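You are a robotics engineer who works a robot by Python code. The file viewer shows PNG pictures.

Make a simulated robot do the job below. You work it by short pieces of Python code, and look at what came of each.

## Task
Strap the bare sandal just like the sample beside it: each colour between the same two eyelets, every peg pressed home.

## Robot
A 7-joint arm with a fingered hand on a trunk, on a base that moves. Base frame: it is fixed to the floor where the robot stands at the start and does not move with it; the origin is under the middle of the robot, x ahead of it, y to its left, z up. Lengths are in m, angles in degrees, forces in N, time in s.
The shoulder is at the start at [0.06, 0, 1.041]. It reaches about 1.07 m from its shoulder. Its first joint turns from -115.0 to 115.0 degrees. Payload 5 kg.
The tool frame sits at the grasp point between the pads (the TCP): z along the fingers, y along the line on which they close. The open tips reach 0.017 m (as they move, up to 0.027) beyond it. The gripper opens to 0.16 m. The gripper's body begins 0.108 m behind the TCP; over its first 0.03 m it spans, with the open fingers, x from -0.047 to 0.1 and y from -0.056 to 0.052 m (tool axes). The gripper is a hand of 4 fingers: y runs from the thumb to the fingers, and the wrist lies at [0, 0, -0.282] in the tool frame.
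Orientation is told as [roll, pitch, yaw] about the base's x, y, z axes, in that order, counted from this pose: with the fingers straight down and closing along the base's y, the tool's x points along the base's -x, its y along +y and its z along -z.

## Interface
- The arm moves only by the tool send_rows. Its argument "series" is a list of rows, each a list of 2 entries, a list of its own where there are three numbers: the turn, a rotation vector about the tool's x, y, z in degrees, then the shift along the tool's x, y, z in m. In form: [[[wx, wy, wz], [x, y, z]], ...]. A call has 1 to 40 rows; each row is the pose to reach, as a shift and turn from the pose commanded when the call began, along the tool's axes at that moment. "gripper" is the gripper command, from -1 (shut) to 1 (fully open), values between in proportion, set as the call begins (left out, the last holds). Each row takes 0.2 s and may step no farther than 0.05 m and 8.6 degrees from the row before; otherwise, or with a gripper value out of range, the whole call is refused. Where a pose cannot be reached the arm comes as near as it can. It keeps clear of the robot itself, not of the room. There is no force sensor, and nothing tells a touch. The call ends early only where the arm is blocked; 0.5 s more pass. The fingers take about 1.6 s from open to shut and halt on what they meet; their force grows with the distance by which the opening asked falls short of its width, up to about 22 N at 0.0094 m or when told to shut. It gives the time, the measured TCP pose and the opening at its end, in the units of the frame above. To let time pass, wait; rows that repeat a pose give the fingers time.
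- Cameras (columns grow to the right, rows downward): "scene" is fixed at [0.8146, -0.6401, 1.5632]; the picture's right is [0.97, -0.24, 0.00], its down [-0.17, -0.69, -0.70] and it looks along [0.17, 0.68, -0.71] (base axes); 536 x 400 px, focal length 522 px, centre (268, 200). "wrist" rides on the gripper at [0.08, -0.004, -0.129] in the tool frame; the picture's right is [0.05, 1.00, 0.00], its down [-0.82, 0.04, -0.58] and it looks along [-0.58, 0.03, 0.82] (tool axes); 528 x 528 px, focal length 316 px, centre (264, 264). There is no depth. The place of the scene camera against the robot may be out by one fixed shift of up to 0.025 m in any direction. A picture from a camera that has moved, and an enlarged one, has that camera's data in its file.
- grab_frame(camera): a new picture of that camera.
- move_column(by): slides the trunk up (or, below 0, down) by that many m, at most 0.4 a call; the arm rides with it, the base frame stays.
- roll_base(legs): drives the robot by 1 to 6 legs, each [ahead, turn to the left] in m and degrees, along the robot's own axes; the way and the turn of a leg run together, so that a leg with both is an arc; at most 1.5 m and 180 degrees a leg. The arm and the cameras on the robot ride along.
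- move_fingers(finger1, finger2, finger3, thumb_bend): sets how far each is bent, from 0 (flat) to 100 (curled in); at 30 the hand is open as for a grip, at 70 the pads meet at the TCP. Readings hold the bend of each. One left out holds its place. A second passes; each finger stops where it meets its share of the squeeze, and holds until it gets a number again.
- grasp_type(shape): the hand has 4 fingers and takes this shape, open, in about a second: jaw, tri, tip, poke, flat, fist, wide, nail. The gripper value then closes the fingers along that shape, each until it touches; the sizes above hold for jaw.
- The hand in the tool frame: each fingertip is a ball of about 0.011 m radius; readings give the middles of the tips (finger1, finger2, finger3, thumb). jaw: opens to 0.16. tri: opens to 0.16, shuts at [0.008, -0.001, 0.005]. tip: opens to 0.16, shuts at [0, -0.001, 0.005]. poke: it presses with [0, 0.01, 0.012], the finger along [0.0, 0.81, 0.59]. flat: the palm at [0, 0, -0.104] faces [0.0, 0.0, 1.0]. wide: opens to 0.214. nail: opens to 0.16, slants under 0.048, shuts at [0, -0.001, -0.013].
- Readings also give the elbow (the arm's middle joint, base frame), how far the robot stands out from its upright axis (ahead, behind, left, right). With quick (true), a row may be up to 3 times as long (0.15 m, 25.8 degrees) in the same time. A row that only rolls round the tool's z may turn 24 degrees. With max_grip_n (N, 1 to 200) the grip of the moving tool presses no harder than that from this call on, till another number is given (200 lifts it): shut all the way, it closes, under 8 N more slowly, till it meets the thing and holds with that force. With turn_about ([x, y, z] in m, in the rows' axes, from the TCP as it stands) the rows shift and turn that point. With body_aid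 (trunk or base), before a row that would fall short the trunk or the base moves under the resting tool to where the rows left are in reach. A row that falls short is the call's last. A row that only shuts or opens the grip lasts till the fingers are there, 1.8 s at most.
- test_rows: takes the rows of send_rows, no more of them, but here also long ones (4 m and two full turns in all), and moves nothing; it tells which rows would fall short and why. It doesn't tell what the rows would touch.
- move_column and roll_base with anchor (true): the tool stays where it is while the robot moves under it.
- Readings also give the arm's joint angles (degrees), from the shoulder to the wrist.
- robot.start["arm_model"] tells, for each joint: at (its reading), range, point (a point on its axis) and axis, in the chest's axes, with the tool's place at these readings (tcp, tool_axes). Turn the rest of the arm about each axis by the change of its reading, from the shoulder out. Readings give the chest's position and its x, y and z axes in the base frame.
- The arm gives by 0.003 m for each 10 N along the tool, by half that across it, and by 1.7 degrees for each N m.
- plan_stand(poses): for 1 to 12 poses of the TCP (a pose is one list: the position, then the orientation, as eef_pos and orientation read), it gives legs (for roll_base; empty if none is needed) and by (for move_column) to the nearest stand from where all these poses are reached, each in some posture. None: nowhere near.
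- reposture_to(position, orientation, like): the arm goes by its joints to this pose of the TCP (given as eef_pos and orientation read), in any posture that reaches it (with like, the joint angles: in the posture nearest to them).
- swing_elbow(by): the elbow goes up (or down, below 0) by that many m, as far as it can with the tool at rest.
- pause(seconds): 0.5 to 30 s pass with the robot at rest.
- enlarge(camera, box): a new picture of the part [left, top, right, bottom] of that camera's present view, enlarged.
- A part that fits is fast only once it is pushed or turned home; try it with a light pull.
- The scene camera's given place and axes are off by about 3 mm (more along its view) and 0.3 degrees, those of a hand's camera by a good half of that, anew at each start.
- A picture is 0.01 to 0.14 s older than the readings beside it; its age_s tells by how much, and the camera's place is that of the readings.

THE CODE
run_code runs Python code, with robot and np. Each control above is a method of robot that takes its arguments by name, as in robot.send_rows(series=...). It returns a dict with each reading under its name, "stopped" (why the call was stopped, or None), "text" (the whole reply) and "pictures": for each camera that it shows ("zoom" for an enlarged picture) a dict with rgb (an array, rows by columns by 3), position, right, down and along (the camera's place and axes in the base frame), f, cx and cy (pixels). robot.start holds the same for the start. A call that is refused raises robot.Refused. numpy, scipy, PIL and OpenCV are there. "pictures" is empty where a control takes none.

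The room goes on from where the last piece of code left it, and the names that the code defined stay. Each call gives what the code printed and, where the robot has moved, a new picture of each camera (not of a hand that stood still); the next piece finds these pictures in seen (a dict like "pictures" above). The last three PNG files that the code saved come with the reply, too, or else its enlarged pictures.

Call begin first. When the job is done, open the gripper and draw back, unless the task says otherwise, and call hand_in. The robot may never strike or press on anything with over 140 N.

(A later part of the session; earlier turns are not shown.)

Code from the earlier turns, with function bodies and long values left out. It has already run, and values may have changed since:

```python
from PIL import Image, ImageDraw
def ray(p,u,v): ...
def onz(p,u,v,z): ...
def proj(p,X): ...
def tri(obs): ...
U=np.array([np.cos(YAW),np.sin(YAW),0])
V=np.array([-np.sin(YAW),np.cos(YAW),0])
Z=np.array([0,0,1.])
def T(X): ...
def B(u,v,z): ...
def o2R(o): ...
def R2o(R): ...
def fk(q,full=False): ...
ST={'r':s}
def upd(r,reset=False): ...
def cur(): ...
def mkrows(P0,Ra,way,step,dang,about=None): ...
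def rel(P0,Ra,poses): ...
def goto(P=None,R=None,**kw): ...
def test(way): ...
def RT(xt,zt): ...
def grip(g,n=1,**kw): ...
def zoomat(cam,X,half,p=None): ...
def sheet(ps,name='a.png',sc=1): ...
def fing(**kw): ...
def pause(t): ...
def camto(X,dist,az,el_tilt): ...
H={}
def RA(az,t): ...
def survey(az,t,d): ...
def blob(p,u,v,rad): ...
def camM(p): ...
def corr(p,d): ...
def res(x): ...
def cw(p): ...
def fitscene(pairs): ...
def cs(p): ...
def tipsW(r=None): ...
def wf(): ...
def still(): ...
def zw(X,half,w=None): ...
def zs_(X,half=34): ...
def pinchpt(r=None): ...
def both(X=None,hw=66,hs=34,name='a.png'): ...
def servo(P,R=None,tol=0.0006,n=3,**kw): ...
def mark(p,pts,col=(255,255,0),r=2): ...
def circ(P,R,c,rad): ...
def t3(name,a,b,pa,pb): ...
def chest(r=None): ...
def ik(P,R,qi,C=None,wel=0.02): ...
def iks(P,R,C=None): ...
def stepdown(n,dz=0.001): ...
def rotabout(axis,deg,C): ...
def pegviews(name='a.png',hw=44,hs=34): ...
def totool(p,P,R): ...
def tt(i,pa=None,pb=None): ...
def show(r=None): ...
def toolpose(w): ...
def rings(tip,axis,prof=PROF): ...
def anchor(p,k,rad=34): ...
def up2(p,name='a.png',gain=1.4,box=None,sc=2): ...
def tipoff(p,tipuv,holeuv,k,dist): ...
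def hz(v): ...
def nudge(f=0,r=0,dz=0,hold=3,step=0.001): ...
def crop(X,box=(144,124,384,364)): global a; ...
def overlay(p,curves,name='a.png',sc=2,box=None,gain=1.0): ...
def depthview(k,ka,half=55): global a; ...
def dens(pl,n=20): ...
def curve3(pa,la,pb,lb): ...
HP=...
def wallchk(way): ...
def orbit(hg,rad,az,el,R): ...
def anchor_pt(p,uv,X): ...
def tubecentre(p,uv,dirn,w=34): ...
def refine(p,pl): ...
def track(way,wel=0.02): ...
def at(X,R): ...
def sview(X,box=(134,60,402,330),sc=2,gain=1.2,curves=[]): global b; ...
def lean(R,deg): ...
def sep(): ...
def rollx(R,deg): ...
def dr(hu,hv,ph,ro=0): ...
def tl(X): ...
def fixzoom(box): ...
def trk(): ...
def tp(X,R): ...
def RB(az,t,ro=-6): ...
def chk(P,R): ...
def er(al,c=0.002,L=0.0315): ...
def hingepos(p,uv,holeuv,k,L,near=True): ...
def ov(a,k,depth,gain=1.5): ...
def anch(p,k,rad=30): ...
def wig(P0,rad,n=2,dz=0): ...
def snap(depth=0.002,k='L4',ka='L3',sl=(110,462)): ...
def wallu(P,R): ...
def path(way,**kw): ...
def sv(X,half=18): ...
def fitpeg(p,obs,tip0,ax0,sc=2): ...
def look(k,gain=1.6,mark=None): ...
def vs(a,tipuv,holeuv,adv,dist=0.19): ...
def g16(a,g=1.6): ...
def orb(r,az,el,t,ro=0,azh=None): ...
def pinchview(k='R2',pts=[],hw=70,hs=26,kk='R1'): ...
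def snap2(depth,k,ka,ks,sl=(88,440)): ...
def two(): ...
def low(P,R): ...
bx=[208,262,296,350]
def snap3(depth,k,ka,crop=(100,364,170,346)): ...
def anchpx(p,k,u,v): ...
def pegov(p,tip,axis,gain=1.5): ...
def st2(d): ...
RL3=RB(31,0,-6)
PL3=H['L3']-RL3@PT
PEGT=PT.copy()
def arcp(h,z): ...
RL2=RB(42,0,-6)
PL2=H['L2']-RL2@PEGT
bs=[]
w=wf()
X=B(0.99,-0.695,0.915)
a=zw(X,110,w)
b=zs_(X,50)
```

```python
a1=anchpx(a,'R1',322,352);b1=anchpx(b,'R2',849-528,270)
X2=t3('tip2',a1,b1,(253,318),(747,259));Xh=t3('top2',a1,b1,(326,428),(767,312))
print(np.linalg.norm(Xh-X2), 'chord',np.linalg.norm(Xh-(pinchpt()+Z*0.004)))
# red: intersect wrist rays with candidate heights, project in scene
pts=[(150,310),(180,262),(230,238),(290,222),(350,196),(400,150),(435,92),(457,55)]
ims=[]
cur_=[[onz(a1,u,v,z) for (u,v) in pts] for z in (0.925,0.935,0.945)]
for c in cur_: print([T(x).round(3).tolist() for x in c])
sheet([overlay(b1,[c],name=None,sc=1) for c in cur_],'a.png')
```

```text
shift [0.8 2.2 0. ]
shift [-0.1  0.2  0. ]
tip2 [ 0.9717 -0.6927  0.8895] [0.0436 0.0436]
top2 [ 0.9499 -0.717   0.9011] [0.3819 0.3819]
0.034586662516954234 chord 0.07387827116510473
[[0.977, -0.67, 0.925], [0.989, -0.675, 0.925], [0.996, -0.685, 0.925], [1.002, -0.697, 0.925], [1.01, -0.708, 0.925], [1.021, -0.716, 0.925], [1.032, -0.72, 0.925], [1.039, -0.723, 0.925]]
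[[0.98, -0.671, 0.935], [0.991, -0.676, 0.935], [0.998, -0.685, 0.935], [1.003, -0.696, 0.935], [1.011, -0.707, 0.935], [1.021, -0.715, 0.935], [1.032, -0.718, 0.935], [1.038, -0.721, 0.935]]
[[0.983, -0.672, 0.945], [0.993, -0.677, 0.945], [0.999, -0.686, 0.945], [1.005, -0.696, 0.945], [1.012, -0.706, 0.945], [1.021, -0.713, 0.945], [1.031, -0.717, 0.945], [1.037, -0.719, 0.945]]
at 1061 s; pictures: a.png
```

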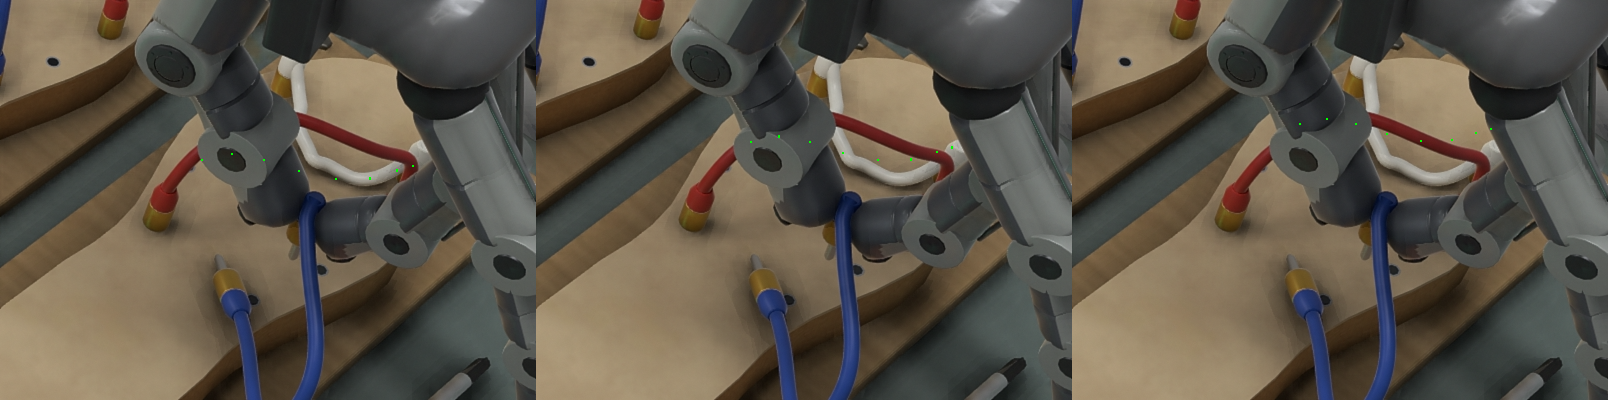

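```python
GP=np.array([0,-0.0006,0.0055])
def atp(X,R): return X-R@GP,R
way=[atp(B(0.955,-0.722,0.962),RB(14,45,-6)),atp(B(0.975,-0.712,0.976),RB(14,45,-6)),atp(B(0.988,-0.702,0.977),RB(14,45,-6)),atp(B(1.004,-0.692,0.969),RB(14,45,-6)),atp(B(1.016,-0.678,0.958),RB(16,40,-6)),atp(B(1.024,-0.662,0.942),RB(24,15,-6)),(PL3+Z*0.010,RL3)]
for p in way: chk(*p);print('   tip',T(p[0]+p[1]@PEGT),wallu(*p))
test(way);track(way)
```

```text
pinch [ 0.9512 -0.723   0.9659] f1 [ 0.9906 -0.8108  0.9917] f3 [ 0.9502 -0.8209  0.948 ] cam [ 0.9468 -0.7329  1.1141] [ 0.9241 -0.7351  1.1366] thumb [ 0.9045 -0.6396  0.9911] dR4 0.126
   tip [ 0.9739 -0.7185  0.943 ] 0.9982136294549226
pinch [ 0.9712 -0.713   0.9799] f1 [ 1.0106 -0.8008  1.0057] f3 [ 0.9702 -0.8109  0.962 ] cam [ 0.9668 -0.7229  1.1281] [ 0.9441 -0.7251  1.1506] thumb [ 0.9245 -0.6296  1.0051] dR4 0.117
   tip [ 0.9939 -0.7085  0.957 ] 1.0182136294549227
pinch [ 0.9842 -0.703   0.9809] f1 [ 1.0236 -0.7908  1.0067] f3 [ 0.9832 -0.8009  0.963 ] cam [ 0.9798 -0.7129  1.1291] [ 0.9571 -0.7151  1.1516] thumb [ 0.9375 -0.6196  1.0061] dR4 0.108
   tip [ 1.0069 -0.6985  0.958 ] 1.0312136294549228
pinch [ 1.0002 -0.693   0.9729] f1 [ 1.0396 -0.7808  0.9987] f3 [ 0.9992 -0.7909  0.955 ] cam [ 0.9958 -0.7029  1.1211] [ 0.9731 -0.7051  1.1436] thumb [ 0.9535 -0.6096  0.9981] dR4 0.093
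   tip [ 1.0229 -0.6885  0.95  ] 1.0472136294549226
pinch [ 1.0126 -0.679   0.9622] f1 [ 1.0571 -0.7648  0.9864] f3 [ 1.0136 -0.7774  0.9466] cam [ 1.0209 -0.6856  1.1104] [ 1.0004 -0.688   1.1348] thumb [ 0.9652 -0.5967  0.9895] dR4 0.083
   tip [ 1.0331 -0.6743  0.9373] 1.0652582460404354
pinch [ 1.0227 -0.6626  0.9473] f1 [ 1.0864 -0.738   0.9612] f3 [ 1.0336 -0.7616  0.9442] cam [ 1.0886 -0.6427  1.079 ] [ 1.0797 -0.643   1.1097] thumb [ 0.9768 -0.5821  0.9817] dR4 0.077
   tip [ 1.031  -0.6602  0.9159] 1.1040880345391013
pinch [ 1.0299 -0.649   0.9316] f1 [ 1.1046 -0.7147  0.9379] f3 [ 1.0529 -0.7458  0.9365] cam [ 1.12   -0.6049  1.0411] [ 1.1183 -0.602   1.073 ] thumb [ 0.9824 -0.57    0.9672] dR4 0.078
   tip [ 1.0306 -0.65    0.899 ] 1.1308045767275512
every row is in reach
fingertips at the last pose, as now bent (base frame): [[1.3, -0.192, 0.937], [1.216, -0.171, 0.927], [1.266, -0.242, 0.936], [1.194, -0.155, 0.926]]
11.0 12.0 [ 16.1  29.7   0.  104.5 -12.1  40.8  52.6] 0.0
19.0 13.0 [ 18.4  26.7   0.  112.    3.8  26.9  43.7] 0.0
28.0 13.0 [ 21.   25.1   0.  118.6  39.7  16.5  12.4] 0.0
36.0 14.0 [ 23.8  25.1   0.  124.3  94.4  18.6 -44.8] 0.0
45.0 14.0 [ 26.6  27.    0.  128.8 116.3  31.7 -75.5] 0.0
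45.0 14.0 [ 24.2  26.2   0.  126.4 115.2  28.7 -70.2] 0.0
45.0 14.0 [ 22.3  26.8   0.  125.  116.8  27.3 -69.4] 0.0
45.0 14.0 [ 20.3  28.8   0.  123.  120.2  26.4 -70.7] 0.0
40.0 16.0 [ 17.6  30.3   0.  118.6 107.9  19.5 -54.7] 0.0
32.0 19.0 [ 15.3  31.2   0.  112.7  60.1  15.   -6.3] 0.0
24.0 22.0 [ 13.   33.2   0.  106.   17.9  22.3  30.4] 0.0
16.0 24.0 [10.7 36.3  0.  98.5 -1.7 34.3 41.6] 0.0
10.0 28.0 [  8.3  40.1   0.   91.6 -12.8  44.8  43.7] 0.0
6.0 31.0 [  5.8  44.6   0.   84.1 -21.3  55.8  42.5] 0.0
at 1061 s; pictures: scene, wrist
```

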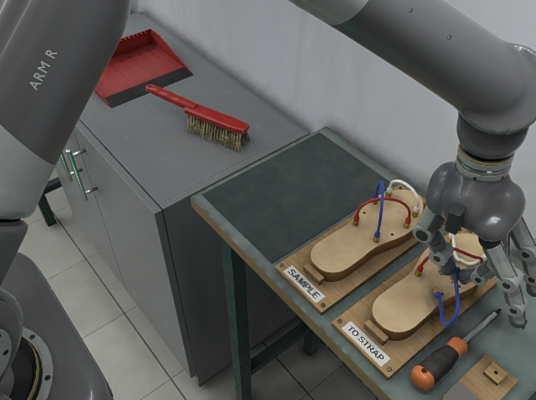

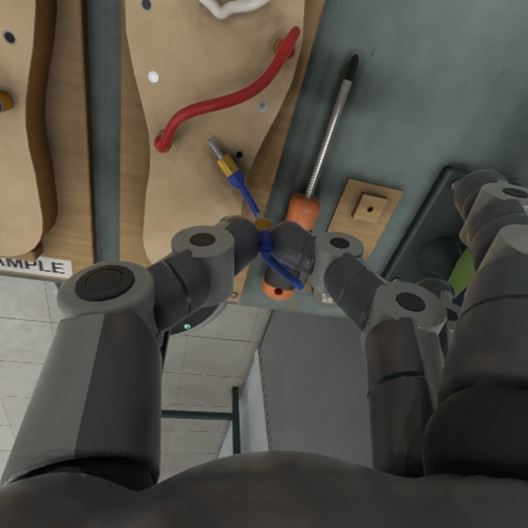

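```python
bs=[]
path(way[:1],step=0.004,dang=3,hold=2);bs.append(zs_(B(0.975,-0.70,0.93),56))
path(way[1:3],step=0.003,dang=3,hold=2);bs.append(zs_(B(0.975,-0.70,0.93),56))
path(way[3:4],step=0.003,dang=3,hold=2);bs.append(zs_(B(0.975,-0.70,0.93),56))
sheet(bs,'a.png')
```

```text
t 1065.0 uvz [ 0.9507 -0.7233  0.965 ] ori [5.6, 45.1, -141.9] gap 0.0036 stop None q [3.4, 29.5, -25.6, 128.8, 109.5, 42.6, -67.2] | cmd-meas [0.542  0.2888 0.9121] 0.32
    elbow [ 0.6057 -0.5886  1.4967]
t 1068.5 uvz [ 0.9844 -0.7006  0.9809] ori [5.6, 45.1, -142.0] gap 0.0036 stop None q [1.7, 28.8, -22.8, 125.0, 110.2, 36.6, -60.8] | cmd-meas [-0.1885 -2.3629  0.0121] 0.37
    elbow [ 0.6043 -0.5811  1.5009]
t 1070.8 uvz [ 0.9991 -0.6927  0.9726] ori [5.6, 45.1, -142.0] gap 0.0036 stop None q [0.5, 30.8, -22.3, 123.0, 112.3, 36.0, -60.6] | cmd-meas [ 1.1054 -0.277   0.3121] 0.37
    elbow [ 0.6135 -0.5761  1.4942]
at 1071 s; pictures: scene, wrist, a.png
```

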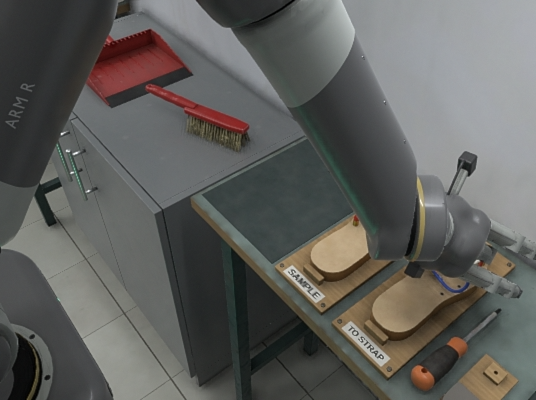

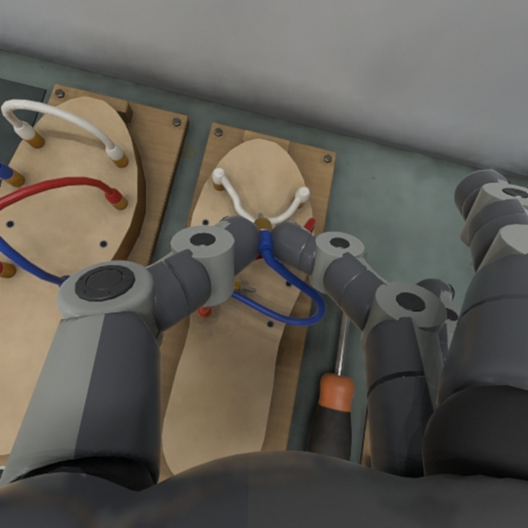

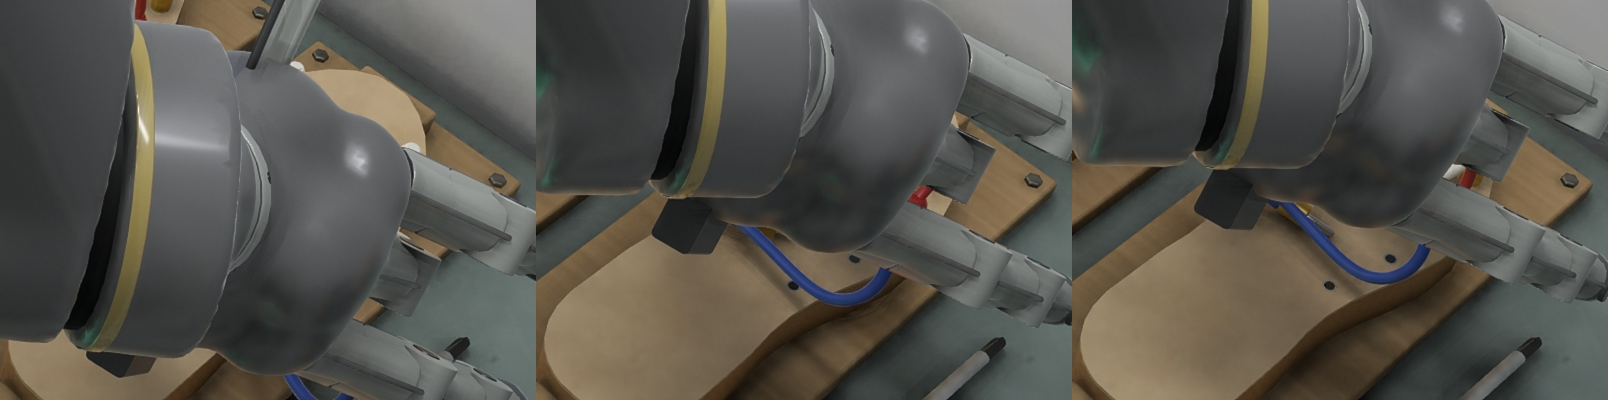

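```python
path([way[2],way[1],atp(B(0.962,-0.718,0.978),RB(14,30,-6)),atp(B(0.955,-0.722,0.982),RB(14,0,-6))],step=0.003,dang=2.5,hold=2)
b0=zs_(B(0.975,-0.70,0.93),56)
test([atp(B(0.955,-0.722,0.982),RB(14,-20,-6)),atp(B(1.0,-0.694,0.985),RB(14,-20,-6))])
print(wallu(*atp(B(1.0,-0.694,0.985),RB(14,-20,-6))),wallu(*atp(B(1.02,-0.665,0.96),RB(20,-10,-6))))
sheet([b0],'a.png')
```

```text
t 1078.2 uvz [ 0.9544 -0.7228  0.9873] ori [6.2, 0.0, -141.9] gap 0.0036 stop None q [-20.8, 42.8, -48.0, 95.5, 14.7, 62.9, 22.5] | cmd-meas [0.5967 0.7423 0.2326] 0.45
    elbow [ 0.6618 -0.4875  1.4445]
every row is in reach
fingertips at the last pose, as now bent (base frame): [[1.281, -0.271, 0.985], [1.205, -0.227, 0.986], [1.236, -0.306, 1.005], [1.189, -0.207, 0.985]]
1.1442382561215436 1.1395756385775635
at 1078 s; pictures: scene, wrist, a.png
```

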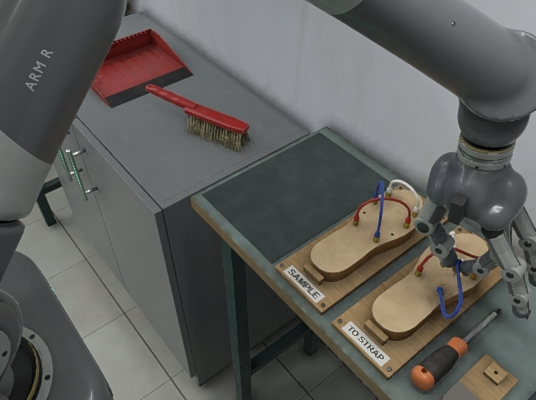

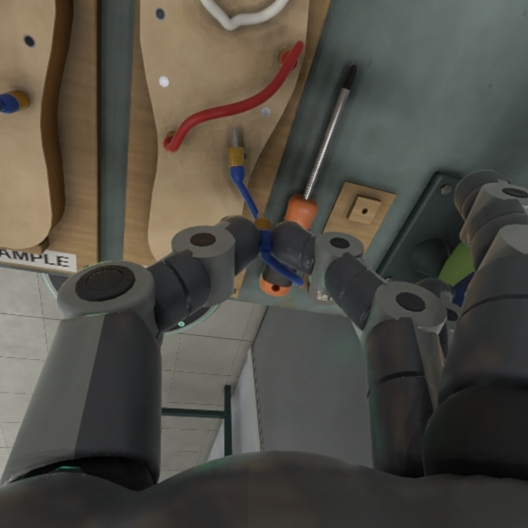

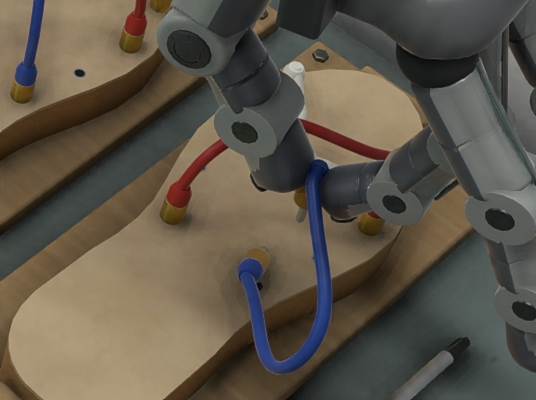

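```python
print(np.round(HP,3).tolist())
way=[atp(B(0.96,-0.72,0.975),RB(14,-15,-6)),atp(B(0.985,-0.707,0.982),RB(14,-15,-6)),atp(B(1.003,-0.694,0.983),RB(14,-15,-6)),atp(B(1.016,-0.682,0.981),RB(14,-12,-6)),atp(B(1.023,-0.672,0.965),RB(16,-10,-6)),atp(B(1.028,-0.660,0.945),RB(22,-6,-6)),(PL3+Z*0.010,RL3)]
for p in way: print('tip',T(p[0]+p[1]@PEGT),wallu(*p).round(3),'wrist',T(p[0]+p[1]@[0,0,-0.282]))
bs=[]
path(way[:2],step=0.003,dang=2,hold=2);bs.append(zs_(B(0.975,-0.70,0.93),56))
path(way[2:3],step=0.003,dang=2,hold=2);bs.append(zs_(B(0.975,-0.70,0.93),56))
sheet(bs,'a.png')
```

```text
[[0.1, 0.02, -0.108], [0.1, -0.02, -0.108], [0.1, 0.02, -0.15], [0.1, -0.02, -0.15], [-0.065, 0.0, -0.128], [-0.065, 0.0, -0.16], [0.041, 0.13, -0.015], [-0.041, 0.13, -0.015], [0.03, 0.137, -0.015], [-0.03, 0.137, -0.015], [0.03, 0.125, -0.002], [-0.03, 0.125, -0.002], [0.041, 0.095, 0.004], [-0.041, 0.095, 0.004], [0.016, -0.088, -0.045], [-0.016, -0.088, -0.045], [0.047, 0.05, -0.108], [-0.047, 0.05, -0.108], [0.047, -0.056, -0.12], [-0.047, -0.056, -0.12], [0.05, 0.0, -0.282], [-0.05, 0.0, -0.282], [0.0, 0.05, -0.282], [0.0, -0.05, -0.282]]
tip [ 0.9536 -0.7228  0.9488] 1.094 wrist [ 1.0247 -0.6735  1.2512]
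tip [ 0.9786 -0.7098  0.9558] 1.119 wrist [ 1.0497 -0.6605  1.2582]
tip [ 0.9966 -0.6968  0.9568] 1.137 wrist [ 1.0677 -0.6475  1.2592]
tip [ 1.0109 -0.6845  0.9545] 1.144 wrist [ 1.0666 -0.639   1.2607]
tip [ 1.0189 -0.6744  0.9383] 1.145 wrist [ 1.0626 -0.63    1.2466]
tip [ 1.0259 -0.6621  0.9181] 1.137 wrist [ 1.0447 -0.6215  1.2294]
tip [ 1.0306 -0.65    0.899 ] 1.131 wrist [ 1.0147 -0.6238  1.2121]
t 1082.6 uvz [ 0.9846 -0.7055  0.9853] ori [5.9, -15.0, -141.5] gap 0.0036 stop None q [-17.4, 55.6, -46.7, 72.8, -1.3, 89.6, 22.5] | cmd-meas [ 1.8195 -1.1539  2.0441] 0.1
    elbow [ 0.7149 -0.488   1.3747]
t 1085.0 uvz [ 1.0032 -0.6934  0.9894] ori [5.9, -15.0, -141.6] gap 0.0036 stop None q [-16.7, 57.5, -46.0, 67.8, -2.4, 93.0, 23.1] | cmd-meas [ 1.2362 -0.2353 -1.0559] 0.16
    elbow [ 0.7217 -0.4887  1.3645]
at 1085 s; pictures: scene, wrist, a.png
```

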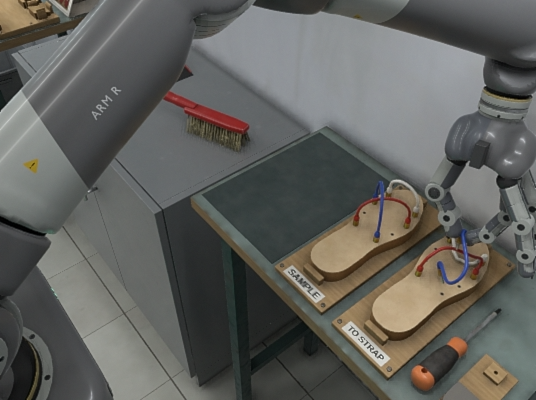

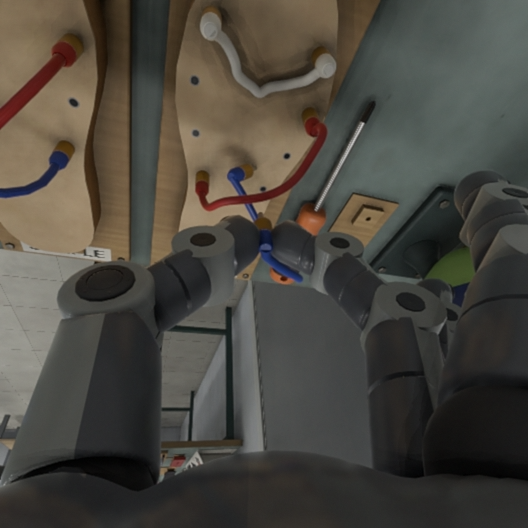

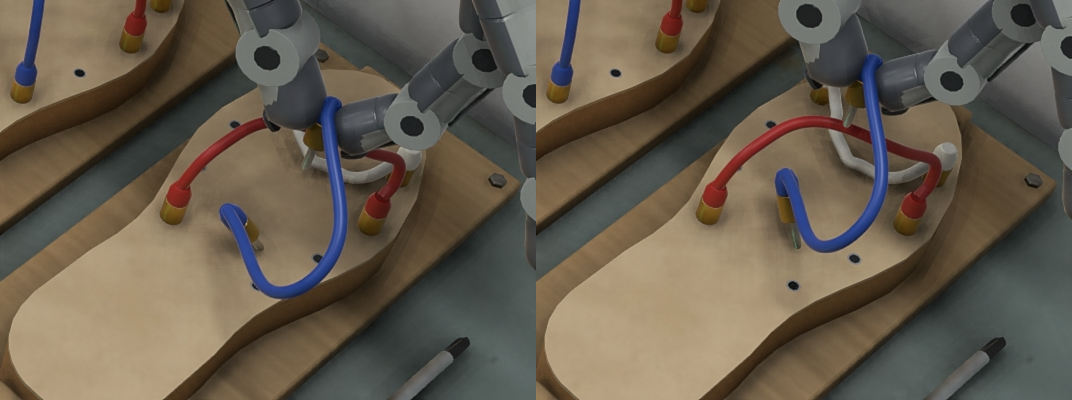

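```python
bs=[]
path(way[3:5],step=0.003,dang=2,hold=1);bs.append(zs_(B(0.99,-0.69,0.925),50))
path(way[5:],step=0.003,dang=2,hold=1)
goto(PL3+Z*0.004,RL3,step=0.002,hold=3);bs.append(zs_(B(0.99,-0.69,0.925),50))
a=zw(H['L3']+Z*0.01,44)
sheet(bs+[g16(a,1.5)],'a.png')
```

```text
t 1088.2 uvz [ 1.0233 -0.6687  0.9703] ori [5.9, -10.0, -139.8] gap 0.0036 stop None q [-18.7, 56.8, -44.9, 70.6, 3.3, 84.7, 26.1] | cmd-meas [ 0.5863 -3.0755  0.1485] 0.33
    elbow [ 0.7135 -0.4783  1.3689]
t 1091.7 uvz [ 1.0294 -0.6455  0.931 ] ori [5.7, -0.1, -124.5] gap 0.0036 stop None q [-18.9, 51.2, -38.0, 83.9, 14.5, 61.3, 16.8] | cmd-meas [ 0.481  -3.5362  0.6336] 0.32
    elbow [ 0.6992 -0.4783  1.3979]
t 1093.2 uvz [ 1.0297 -0.6476  0.9268] ori [5.7, -0.2, -124.7] gap 0.0036 stop None q [-18.7, 51.6, -37.8, 83.9, 14.9, 60.8, 16.9] | cmd-meas [ 0.1355 -1.4006 -1.1664] 0.41
    elbow [ 0.6982 -0.4784  1.3967]
at 1093 s; pictures: scene, wrist, a.png
```

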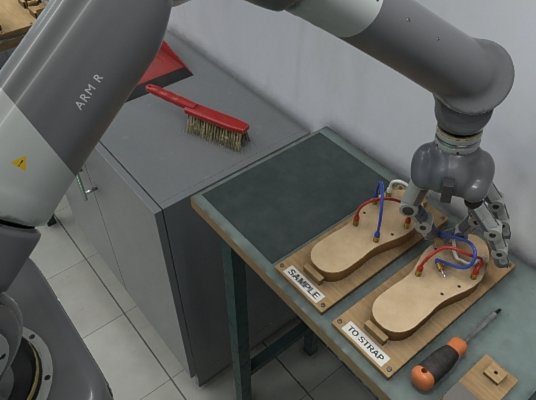

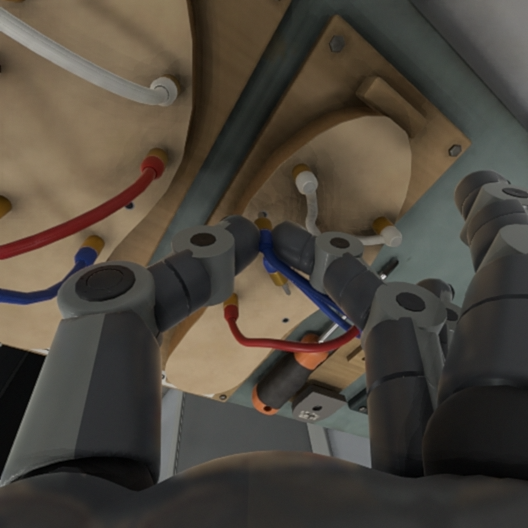

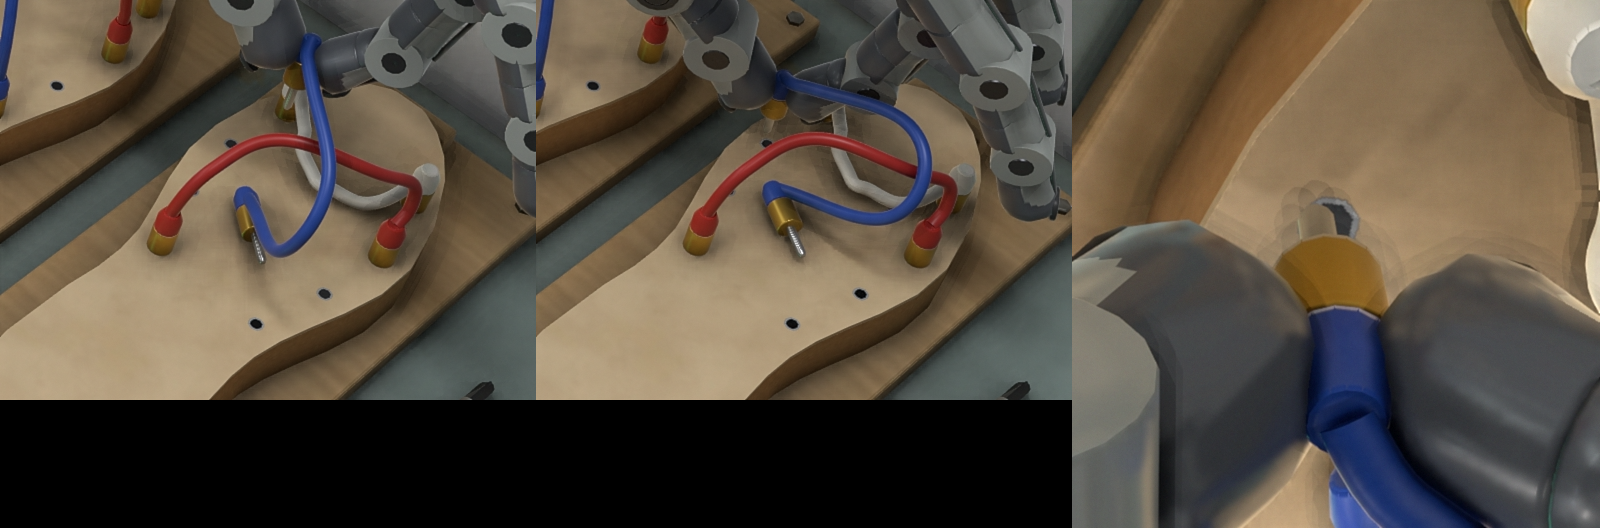

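```python
bs=[]
goto(PL3+Z*0.028,RB(25,0,-6),step=0.003,dang=2,hold=1,quiet=True)
goto(PL3+Z*0.032-V*0.006,RB(8,0,-6),step=0.003,dang=2,hold=2);bs.append(zs_(B(0.99,-0.69,0.925),50))
goto(PL3+Z*0.018-V*0.004,RB(12,0,-6),step=0.002,dang=2,hold=2);bs.append(zs_(B(0.99,-0.69,0.925),50))
sheet(bs,'a.png')
```

```text
t 1097.4 uvz [ 1.0295 -0.6545  0.9529] ori [5.6, -0.1, -147.5] gap 0.0039 stop None q [-21.4, 52.9, -44.6, 80.9, 15.1, 69.1, 35.3] | cmd-meas [ 0.3822 -0.5897  0.7336] 0.41
    elbow [ 0.6981 -0.4674  1.39  ]
t 1099.5 uvz [ 1.028  -0.6511  0.9397] ori [5.7, -0.1, -143.6] gap 0.0034 stop None q [-21.0, 53.3, -43.0, 81.7, 15.6, 66.7, 32.6] | cmd-meas [ 1.8438 -1.8933 -0.0664] 0.33
    elbow [ 0.6981 -0.469   1.3886]
at 1100 s; pictures: scene, wrist, a.png
```

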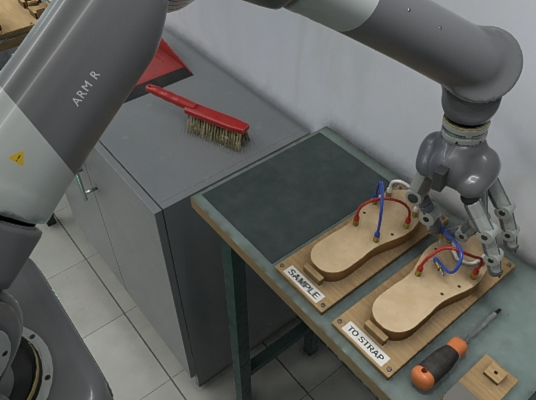

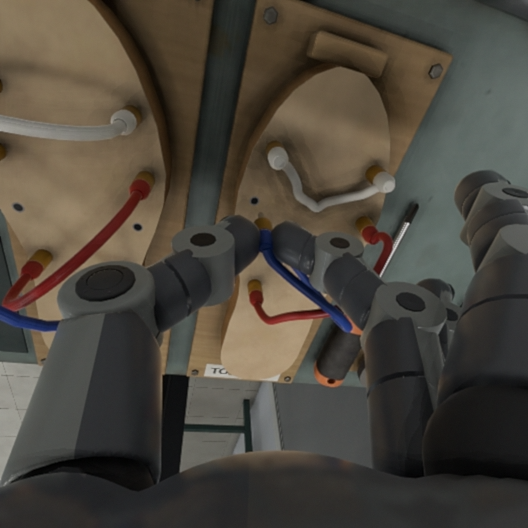

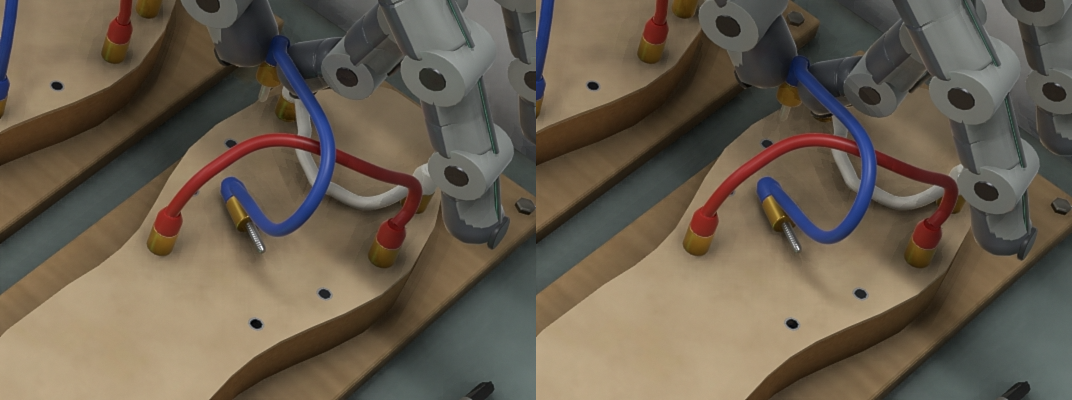

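```python
bs=[]
RL3=RB(24,0,-6);PL3=H['L3']-RL3@PEGT
goto(PL3+Z*0.008-V*0.004,RB(17,0,-6),step=0.002,dang=1,hold=2);bs.append(zs_(B(1.0,-0.66,0.925),56))
goto(PL3+Z*0.003-V*0.001+U*0.0005,RL3,step=0.001,dang=1,hold=3);bs.append(zs_(B(1.0,-0.66,0.925),56))
a=zw(H['L3']+Z*0.01,44)
sheet(bs+[g16(a,1.5)],'a.png')
```

```text
t 1101.2 uvz [ 1.0302 -0.6516  0.9296] ori [5.9, 0.0, -138.5] gap 0.0031 stop None q [-20.3, 53.3, -41.3, 82.4, 15.8, 64.0, 28.9] | cmd-meas [-0.1549 -1.3975  0.0336] 0.1
    elbow [ 0.7008 -0.4709  1.3872]
t 1103.3 uvz [ 1.0299 -0.649   0.9239] ori [5.9, -0.1, -131.5] gap 0.0031 stop None q [-19.4, 52.5, -39.1, 83.4, 15.3, 61.6, 23.3] | cmd-meas [ 0.6157 -0.9386  0.7336] 0.14
    elbow [ 0.7003 -0.4777  1.3928]
at 1103 s; pictures: scene, wrist, a.png
```

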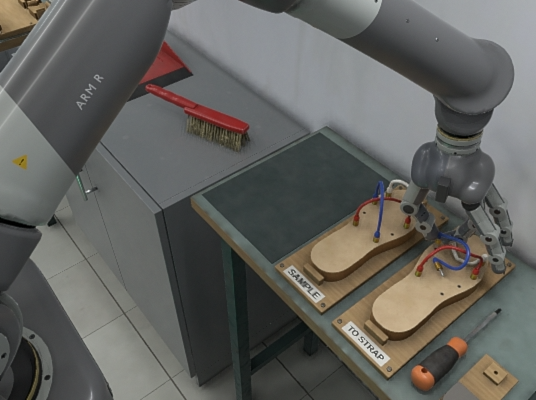

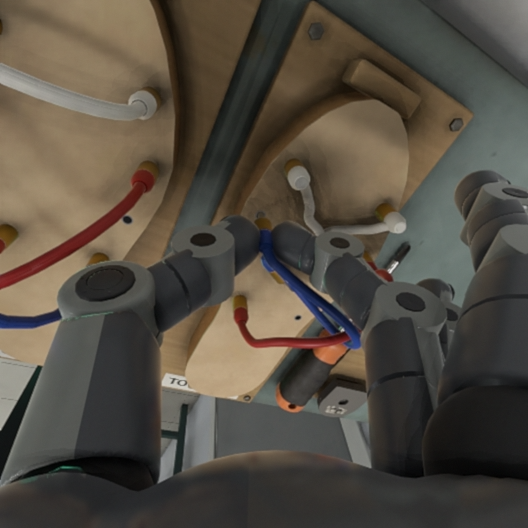

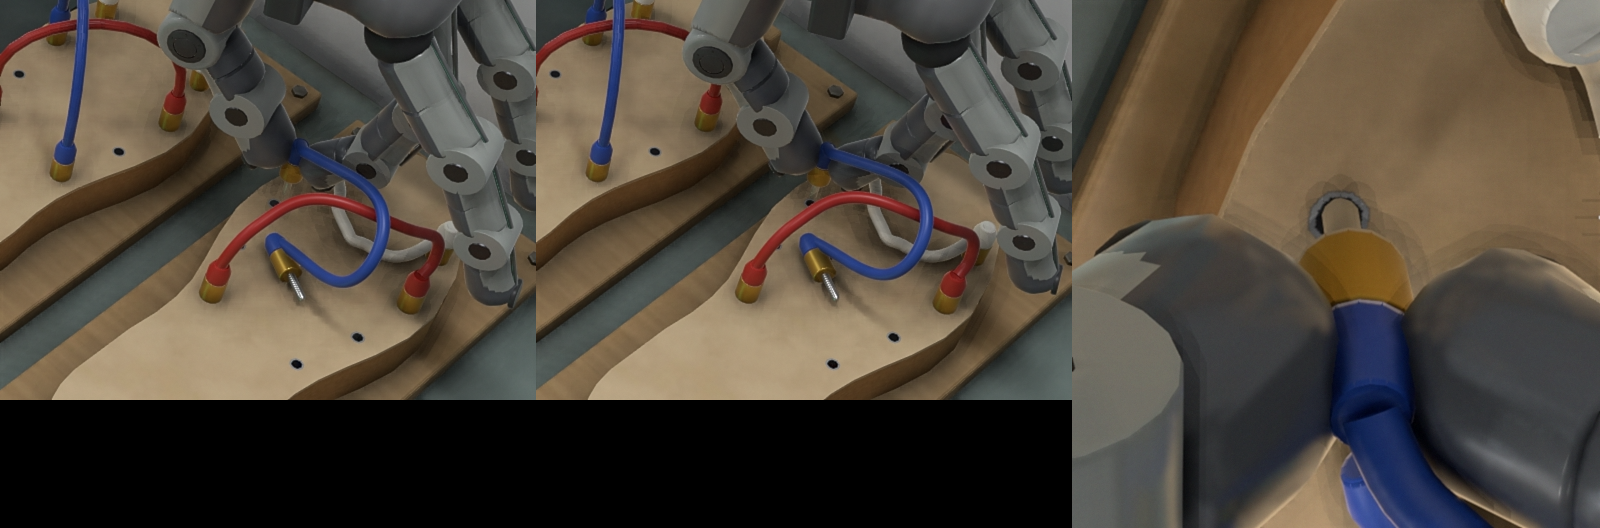

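```python
a=zw(H['L3']+Z*0.01,44);b=zs_(H['L3']+Z*0.012,18)
sheet([g16(a,1.5),g16(b,1.3)],'a.png');print(proj(b,H['L3']),sep())
```

```text
[250.6097 255.4395] 26.0
at 1103 s; pictures: a.png
```

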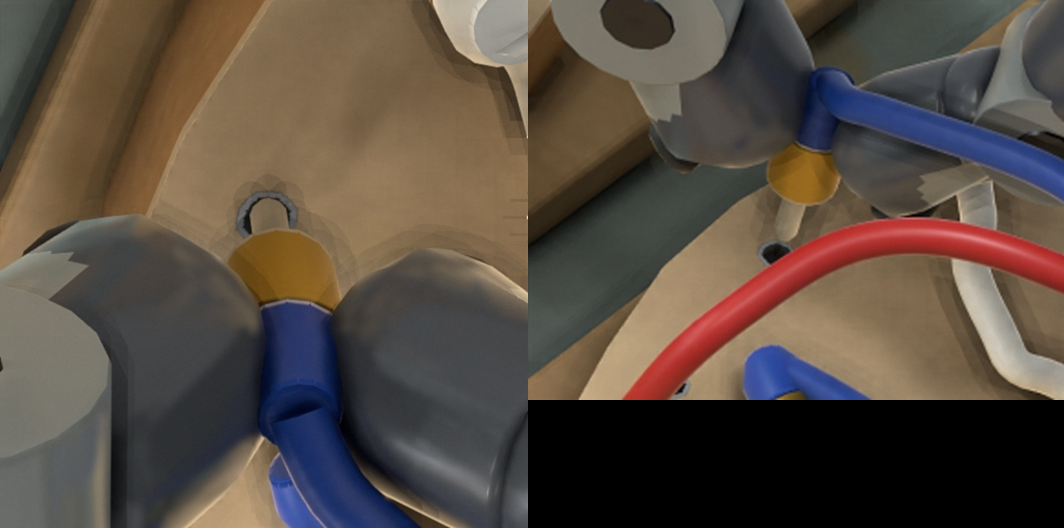

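```python
a1=anchpx(a,'L3',267,218);b1=anchpx(b,'L3',777-528,255)
X1=t3('tip',a1,b1,(267,207),(786,236));Xt=t3('top',a1,b1,(301,408),(833,80))
ax=Xt-X1;print(T(ax)*1000,np.linalg.norm(ax),np.degrees(np.arccos(ax[2]/np.linalg.norm(ax))))
e=X1-H['L3'];print('tip-hole',T(e)*1000)
```

```text
shift [0.1 1.1 0. ]
shift [ 0.2 -0.2  0. ]
tip [ 1.0326 -0.649   0.8912] [0.2848 0.2848]
top [ 1.0324 -0.6482  0.9266] [0.0126 0.0126]
[-0.2811  0.8426 35.3546] 0.035365712318191175 1.4392059526428747
tip-hole [2.0534 0.9325 2.1904]
at 1103 s; pictures: none, as the robot has not moved
```

```python
ims=[];ims2=[]
def st3(d,k='L3'):
    goto(ST['P']+d,step=0.001,hold=3,quiet=True);print(T(cur()[0]),'lag',round((ST['r']['eef_pos'][2]-ST['P'][2])*1000,1),sep())
    a=fixzoom(bx);b=zs_(H[k]+Z*0.012,18);ims.append(g16(a,1.5)[130:430,164:394]);ims2.append(g16(b,1.2)[40:320,160:390]);return a,b
c=proj(cw(wf()),H['L3']+Z*0.01);bx=[int(c[0])-44,int(c[1])-44,int(c[0])+44,int(c[1])+44]
st3(-U*0.0017-V*0.0008);st3(-Z*0.0015);a,b=st3(-Z*0.0015)
def two2(sc=1.6):
    im=Image.fromarray(np.vstack([np.hstack(ims),np.hstack(ims2)]));im.resize((int(im.width*sc),int(im.height*sc)),Image.LANCZOS).save('a.png')
two2()
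```

```text
[ 1.0285 -0.6495  0.9256] lag 1.0 26.0
[ 1.0283 -0.6509  0.9241] lag 1.0 26.0
[ 1.0282 -0.6493  0.9214] lag -0.2 26.0
at 1107 s; pictures: scene, wrist, a.png
```

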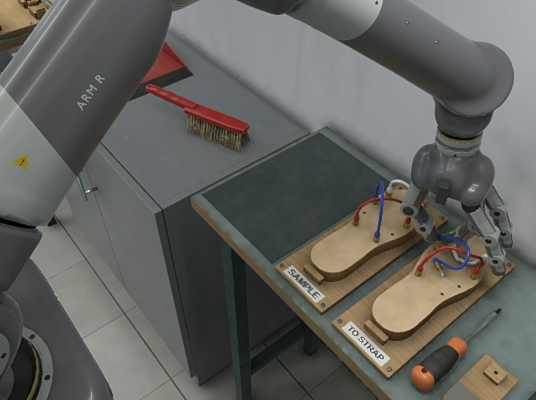

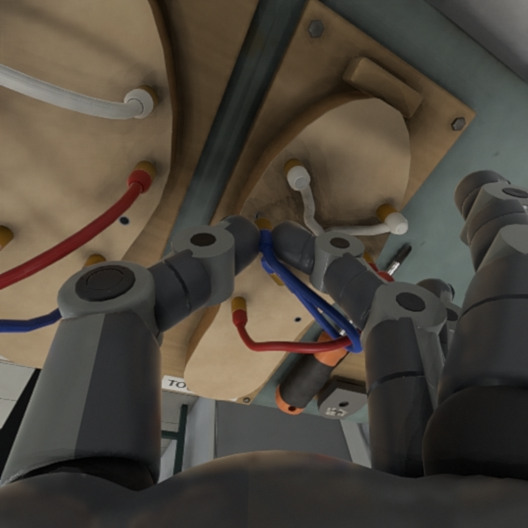

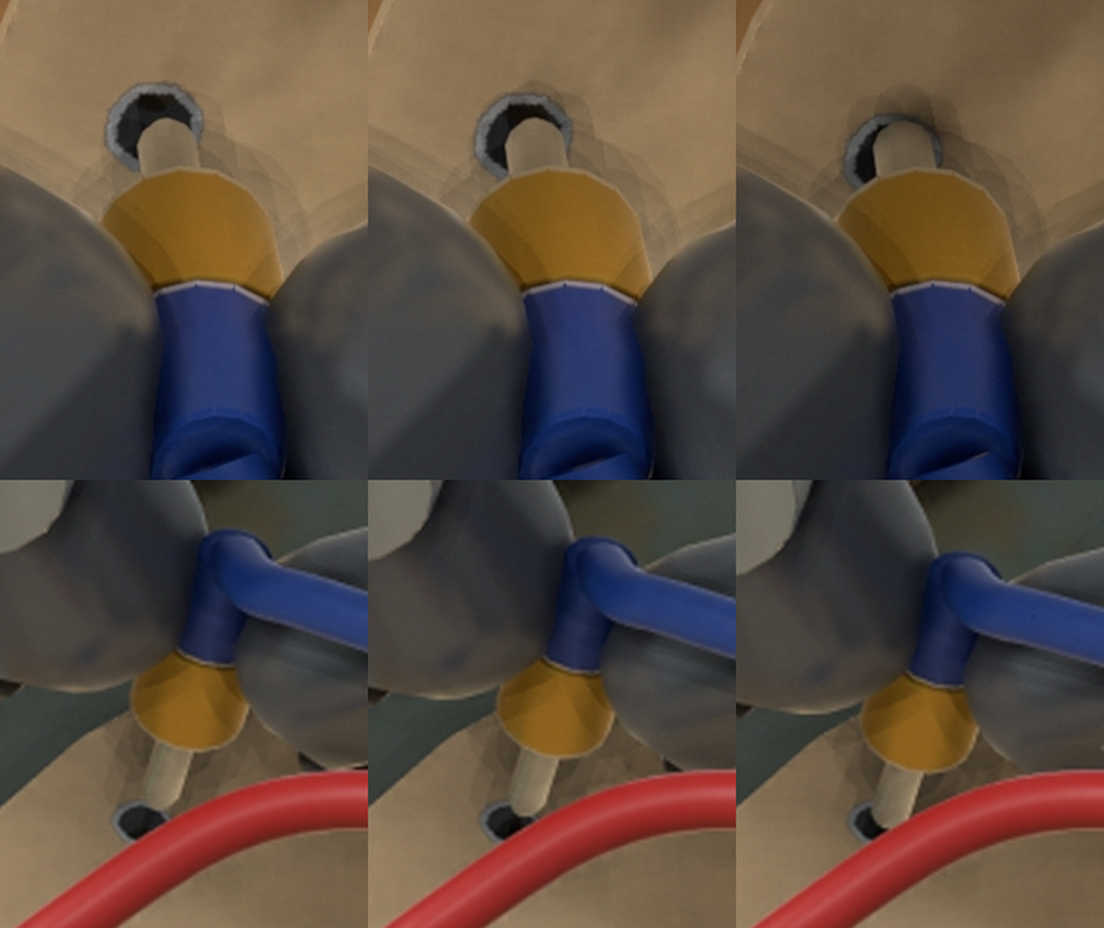

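```python
ims=[];ims2=[]
rt=hz(ST['R'][:,1]);fw=np.cross(Z,rt)
st3(-rt*0.0006-fw*0.0004);st3(-Z*0.0015);st3(-Z*0.002);a,b=st3(-Z*0.002)
two2()
```

```text
[ 1.0281 -0.6493  0.9214] lag -0.2 26.0
[ 1.0277 -0.6491  0.9195] lag -0.6 26.0
[ 1.0269 -0.6505  0.919 ] lag 0.9 26.0
[ 1.0268 -0.6497  0.9179] lag 1.8 26.0
at 1111 s; pictures: scene, wrist, a.png
```

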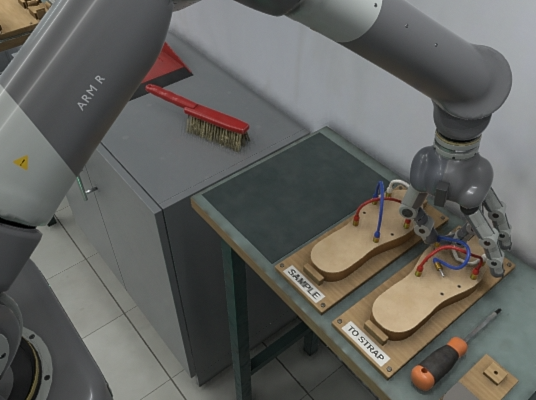

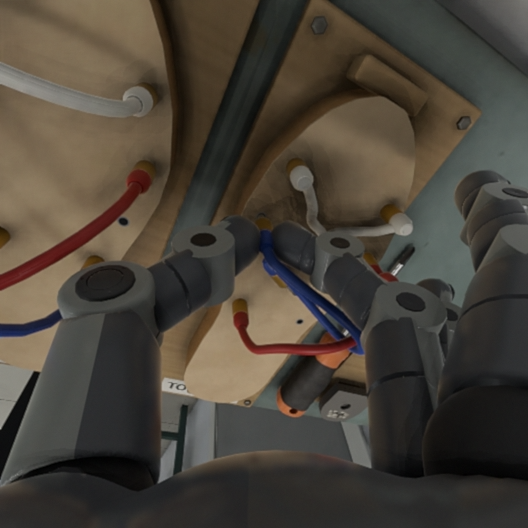

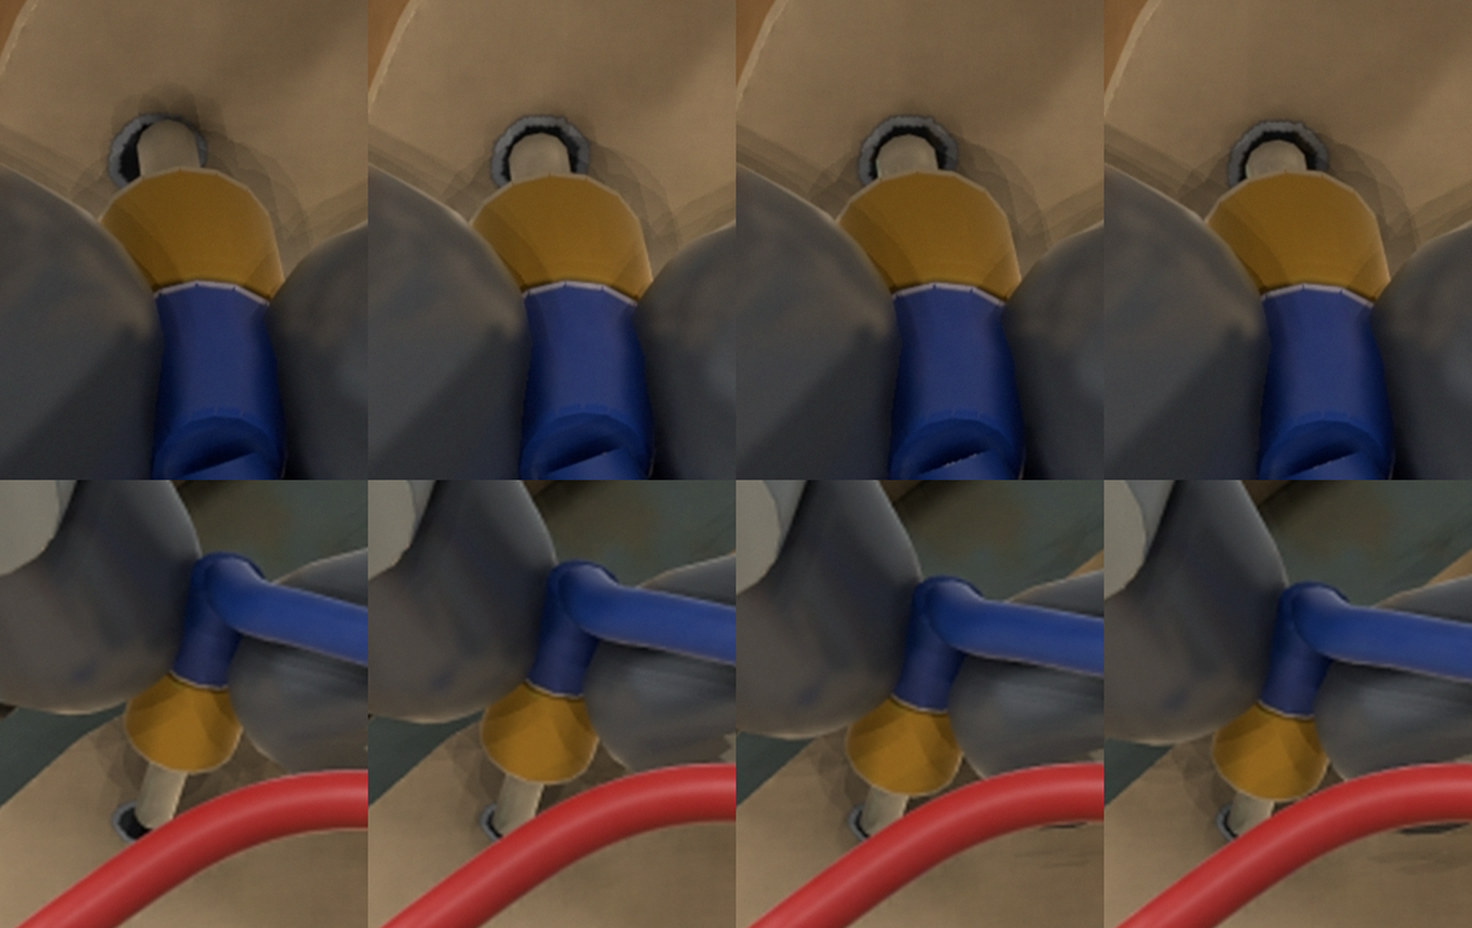

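```python
ims=[];ims2=[]
st3(-Z*0.0015+fw*0.0005);a,b=st3(-Z*0.0015)
b=zs_(B(1.0,-0.68,0.92),50)
sheet([g16(a,1.5),b],'a.png')
```

```text
[ 1.0273 -0.6505  0.9165] lag 1.9 26.0
[ 1.0283 -0.6494  0.9159] lag 2.8 26.0
at 1113 s; pictures: scene, wrist, a.png
```

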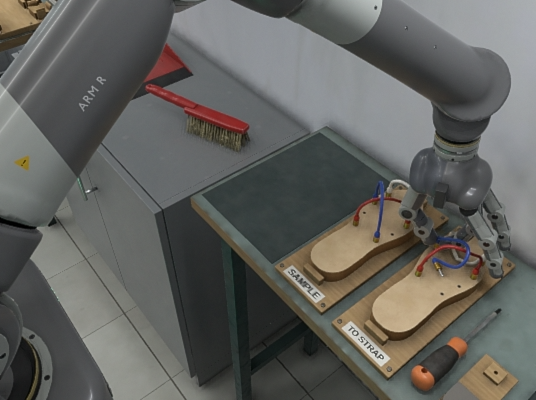

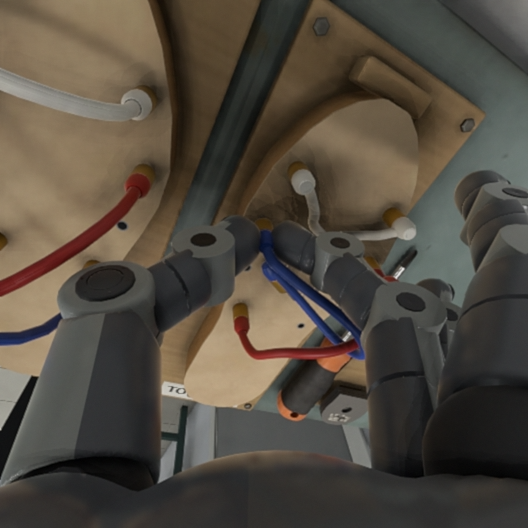

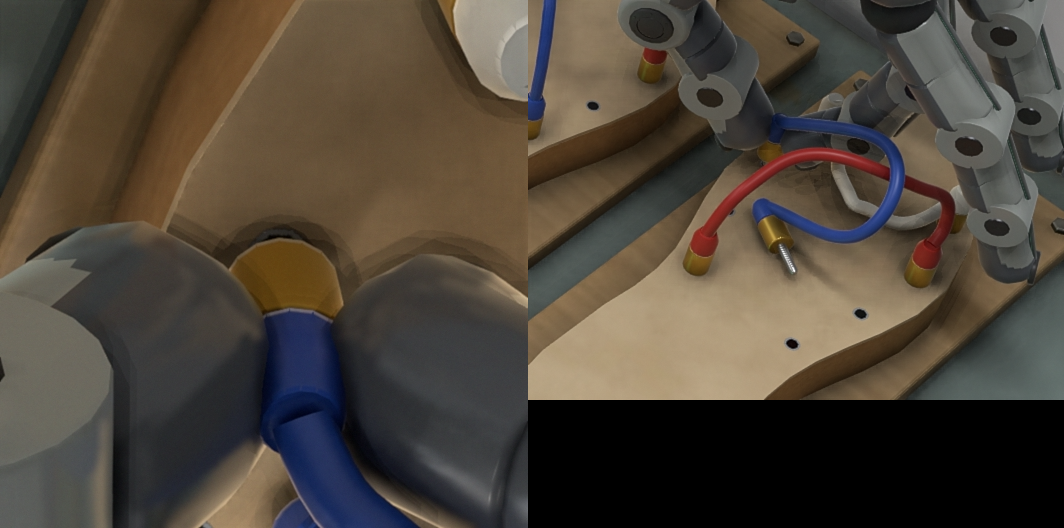

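```python
goto(ST['P']+Z*0.0028,step=0.001,hold=2,quiet=True)
grip(-0.8,4)
Cax=ST['P']+ST['R']@GP
P1,R1_=rotabout(Z,20,Cax);print(wallu(P1,R1_))
goto(P1,R1_,step=0.002,dang=2,hold=3)
a=zw(pinchpt(),56);b=zs_(B(1.01,-0.67,0.92),44)
sheet([g16(a,1.5),b],'a.png')
```

```text
grip -0.8 gap 0.0179 bend [2.0, 66.0, 2.0, 66.0] tips [[0.0297, 0.1218, -0.0127], [-0.001, 0.0191, 0.0062], [-0.0296, 0.123, -0.0129], [0.0004, -0.0212, 0.004]] None
1.1468678769029754
t 1118.4 uvz [ 1.0269 -0.6495  0.9155] ori [6.0, 0.0, -111.7] gap 0.0179 stop None q [-15.9, 50.0, -33.3, 85.9, 14.1, 56.0, 6.1] | cmd-meas [ 1.7492 -0.6353  0.4336] 0.2
    elbow [ 0.6969 -0.4934  1.4011]
at 1118 s; pictures: scene, wrist, a.png
```

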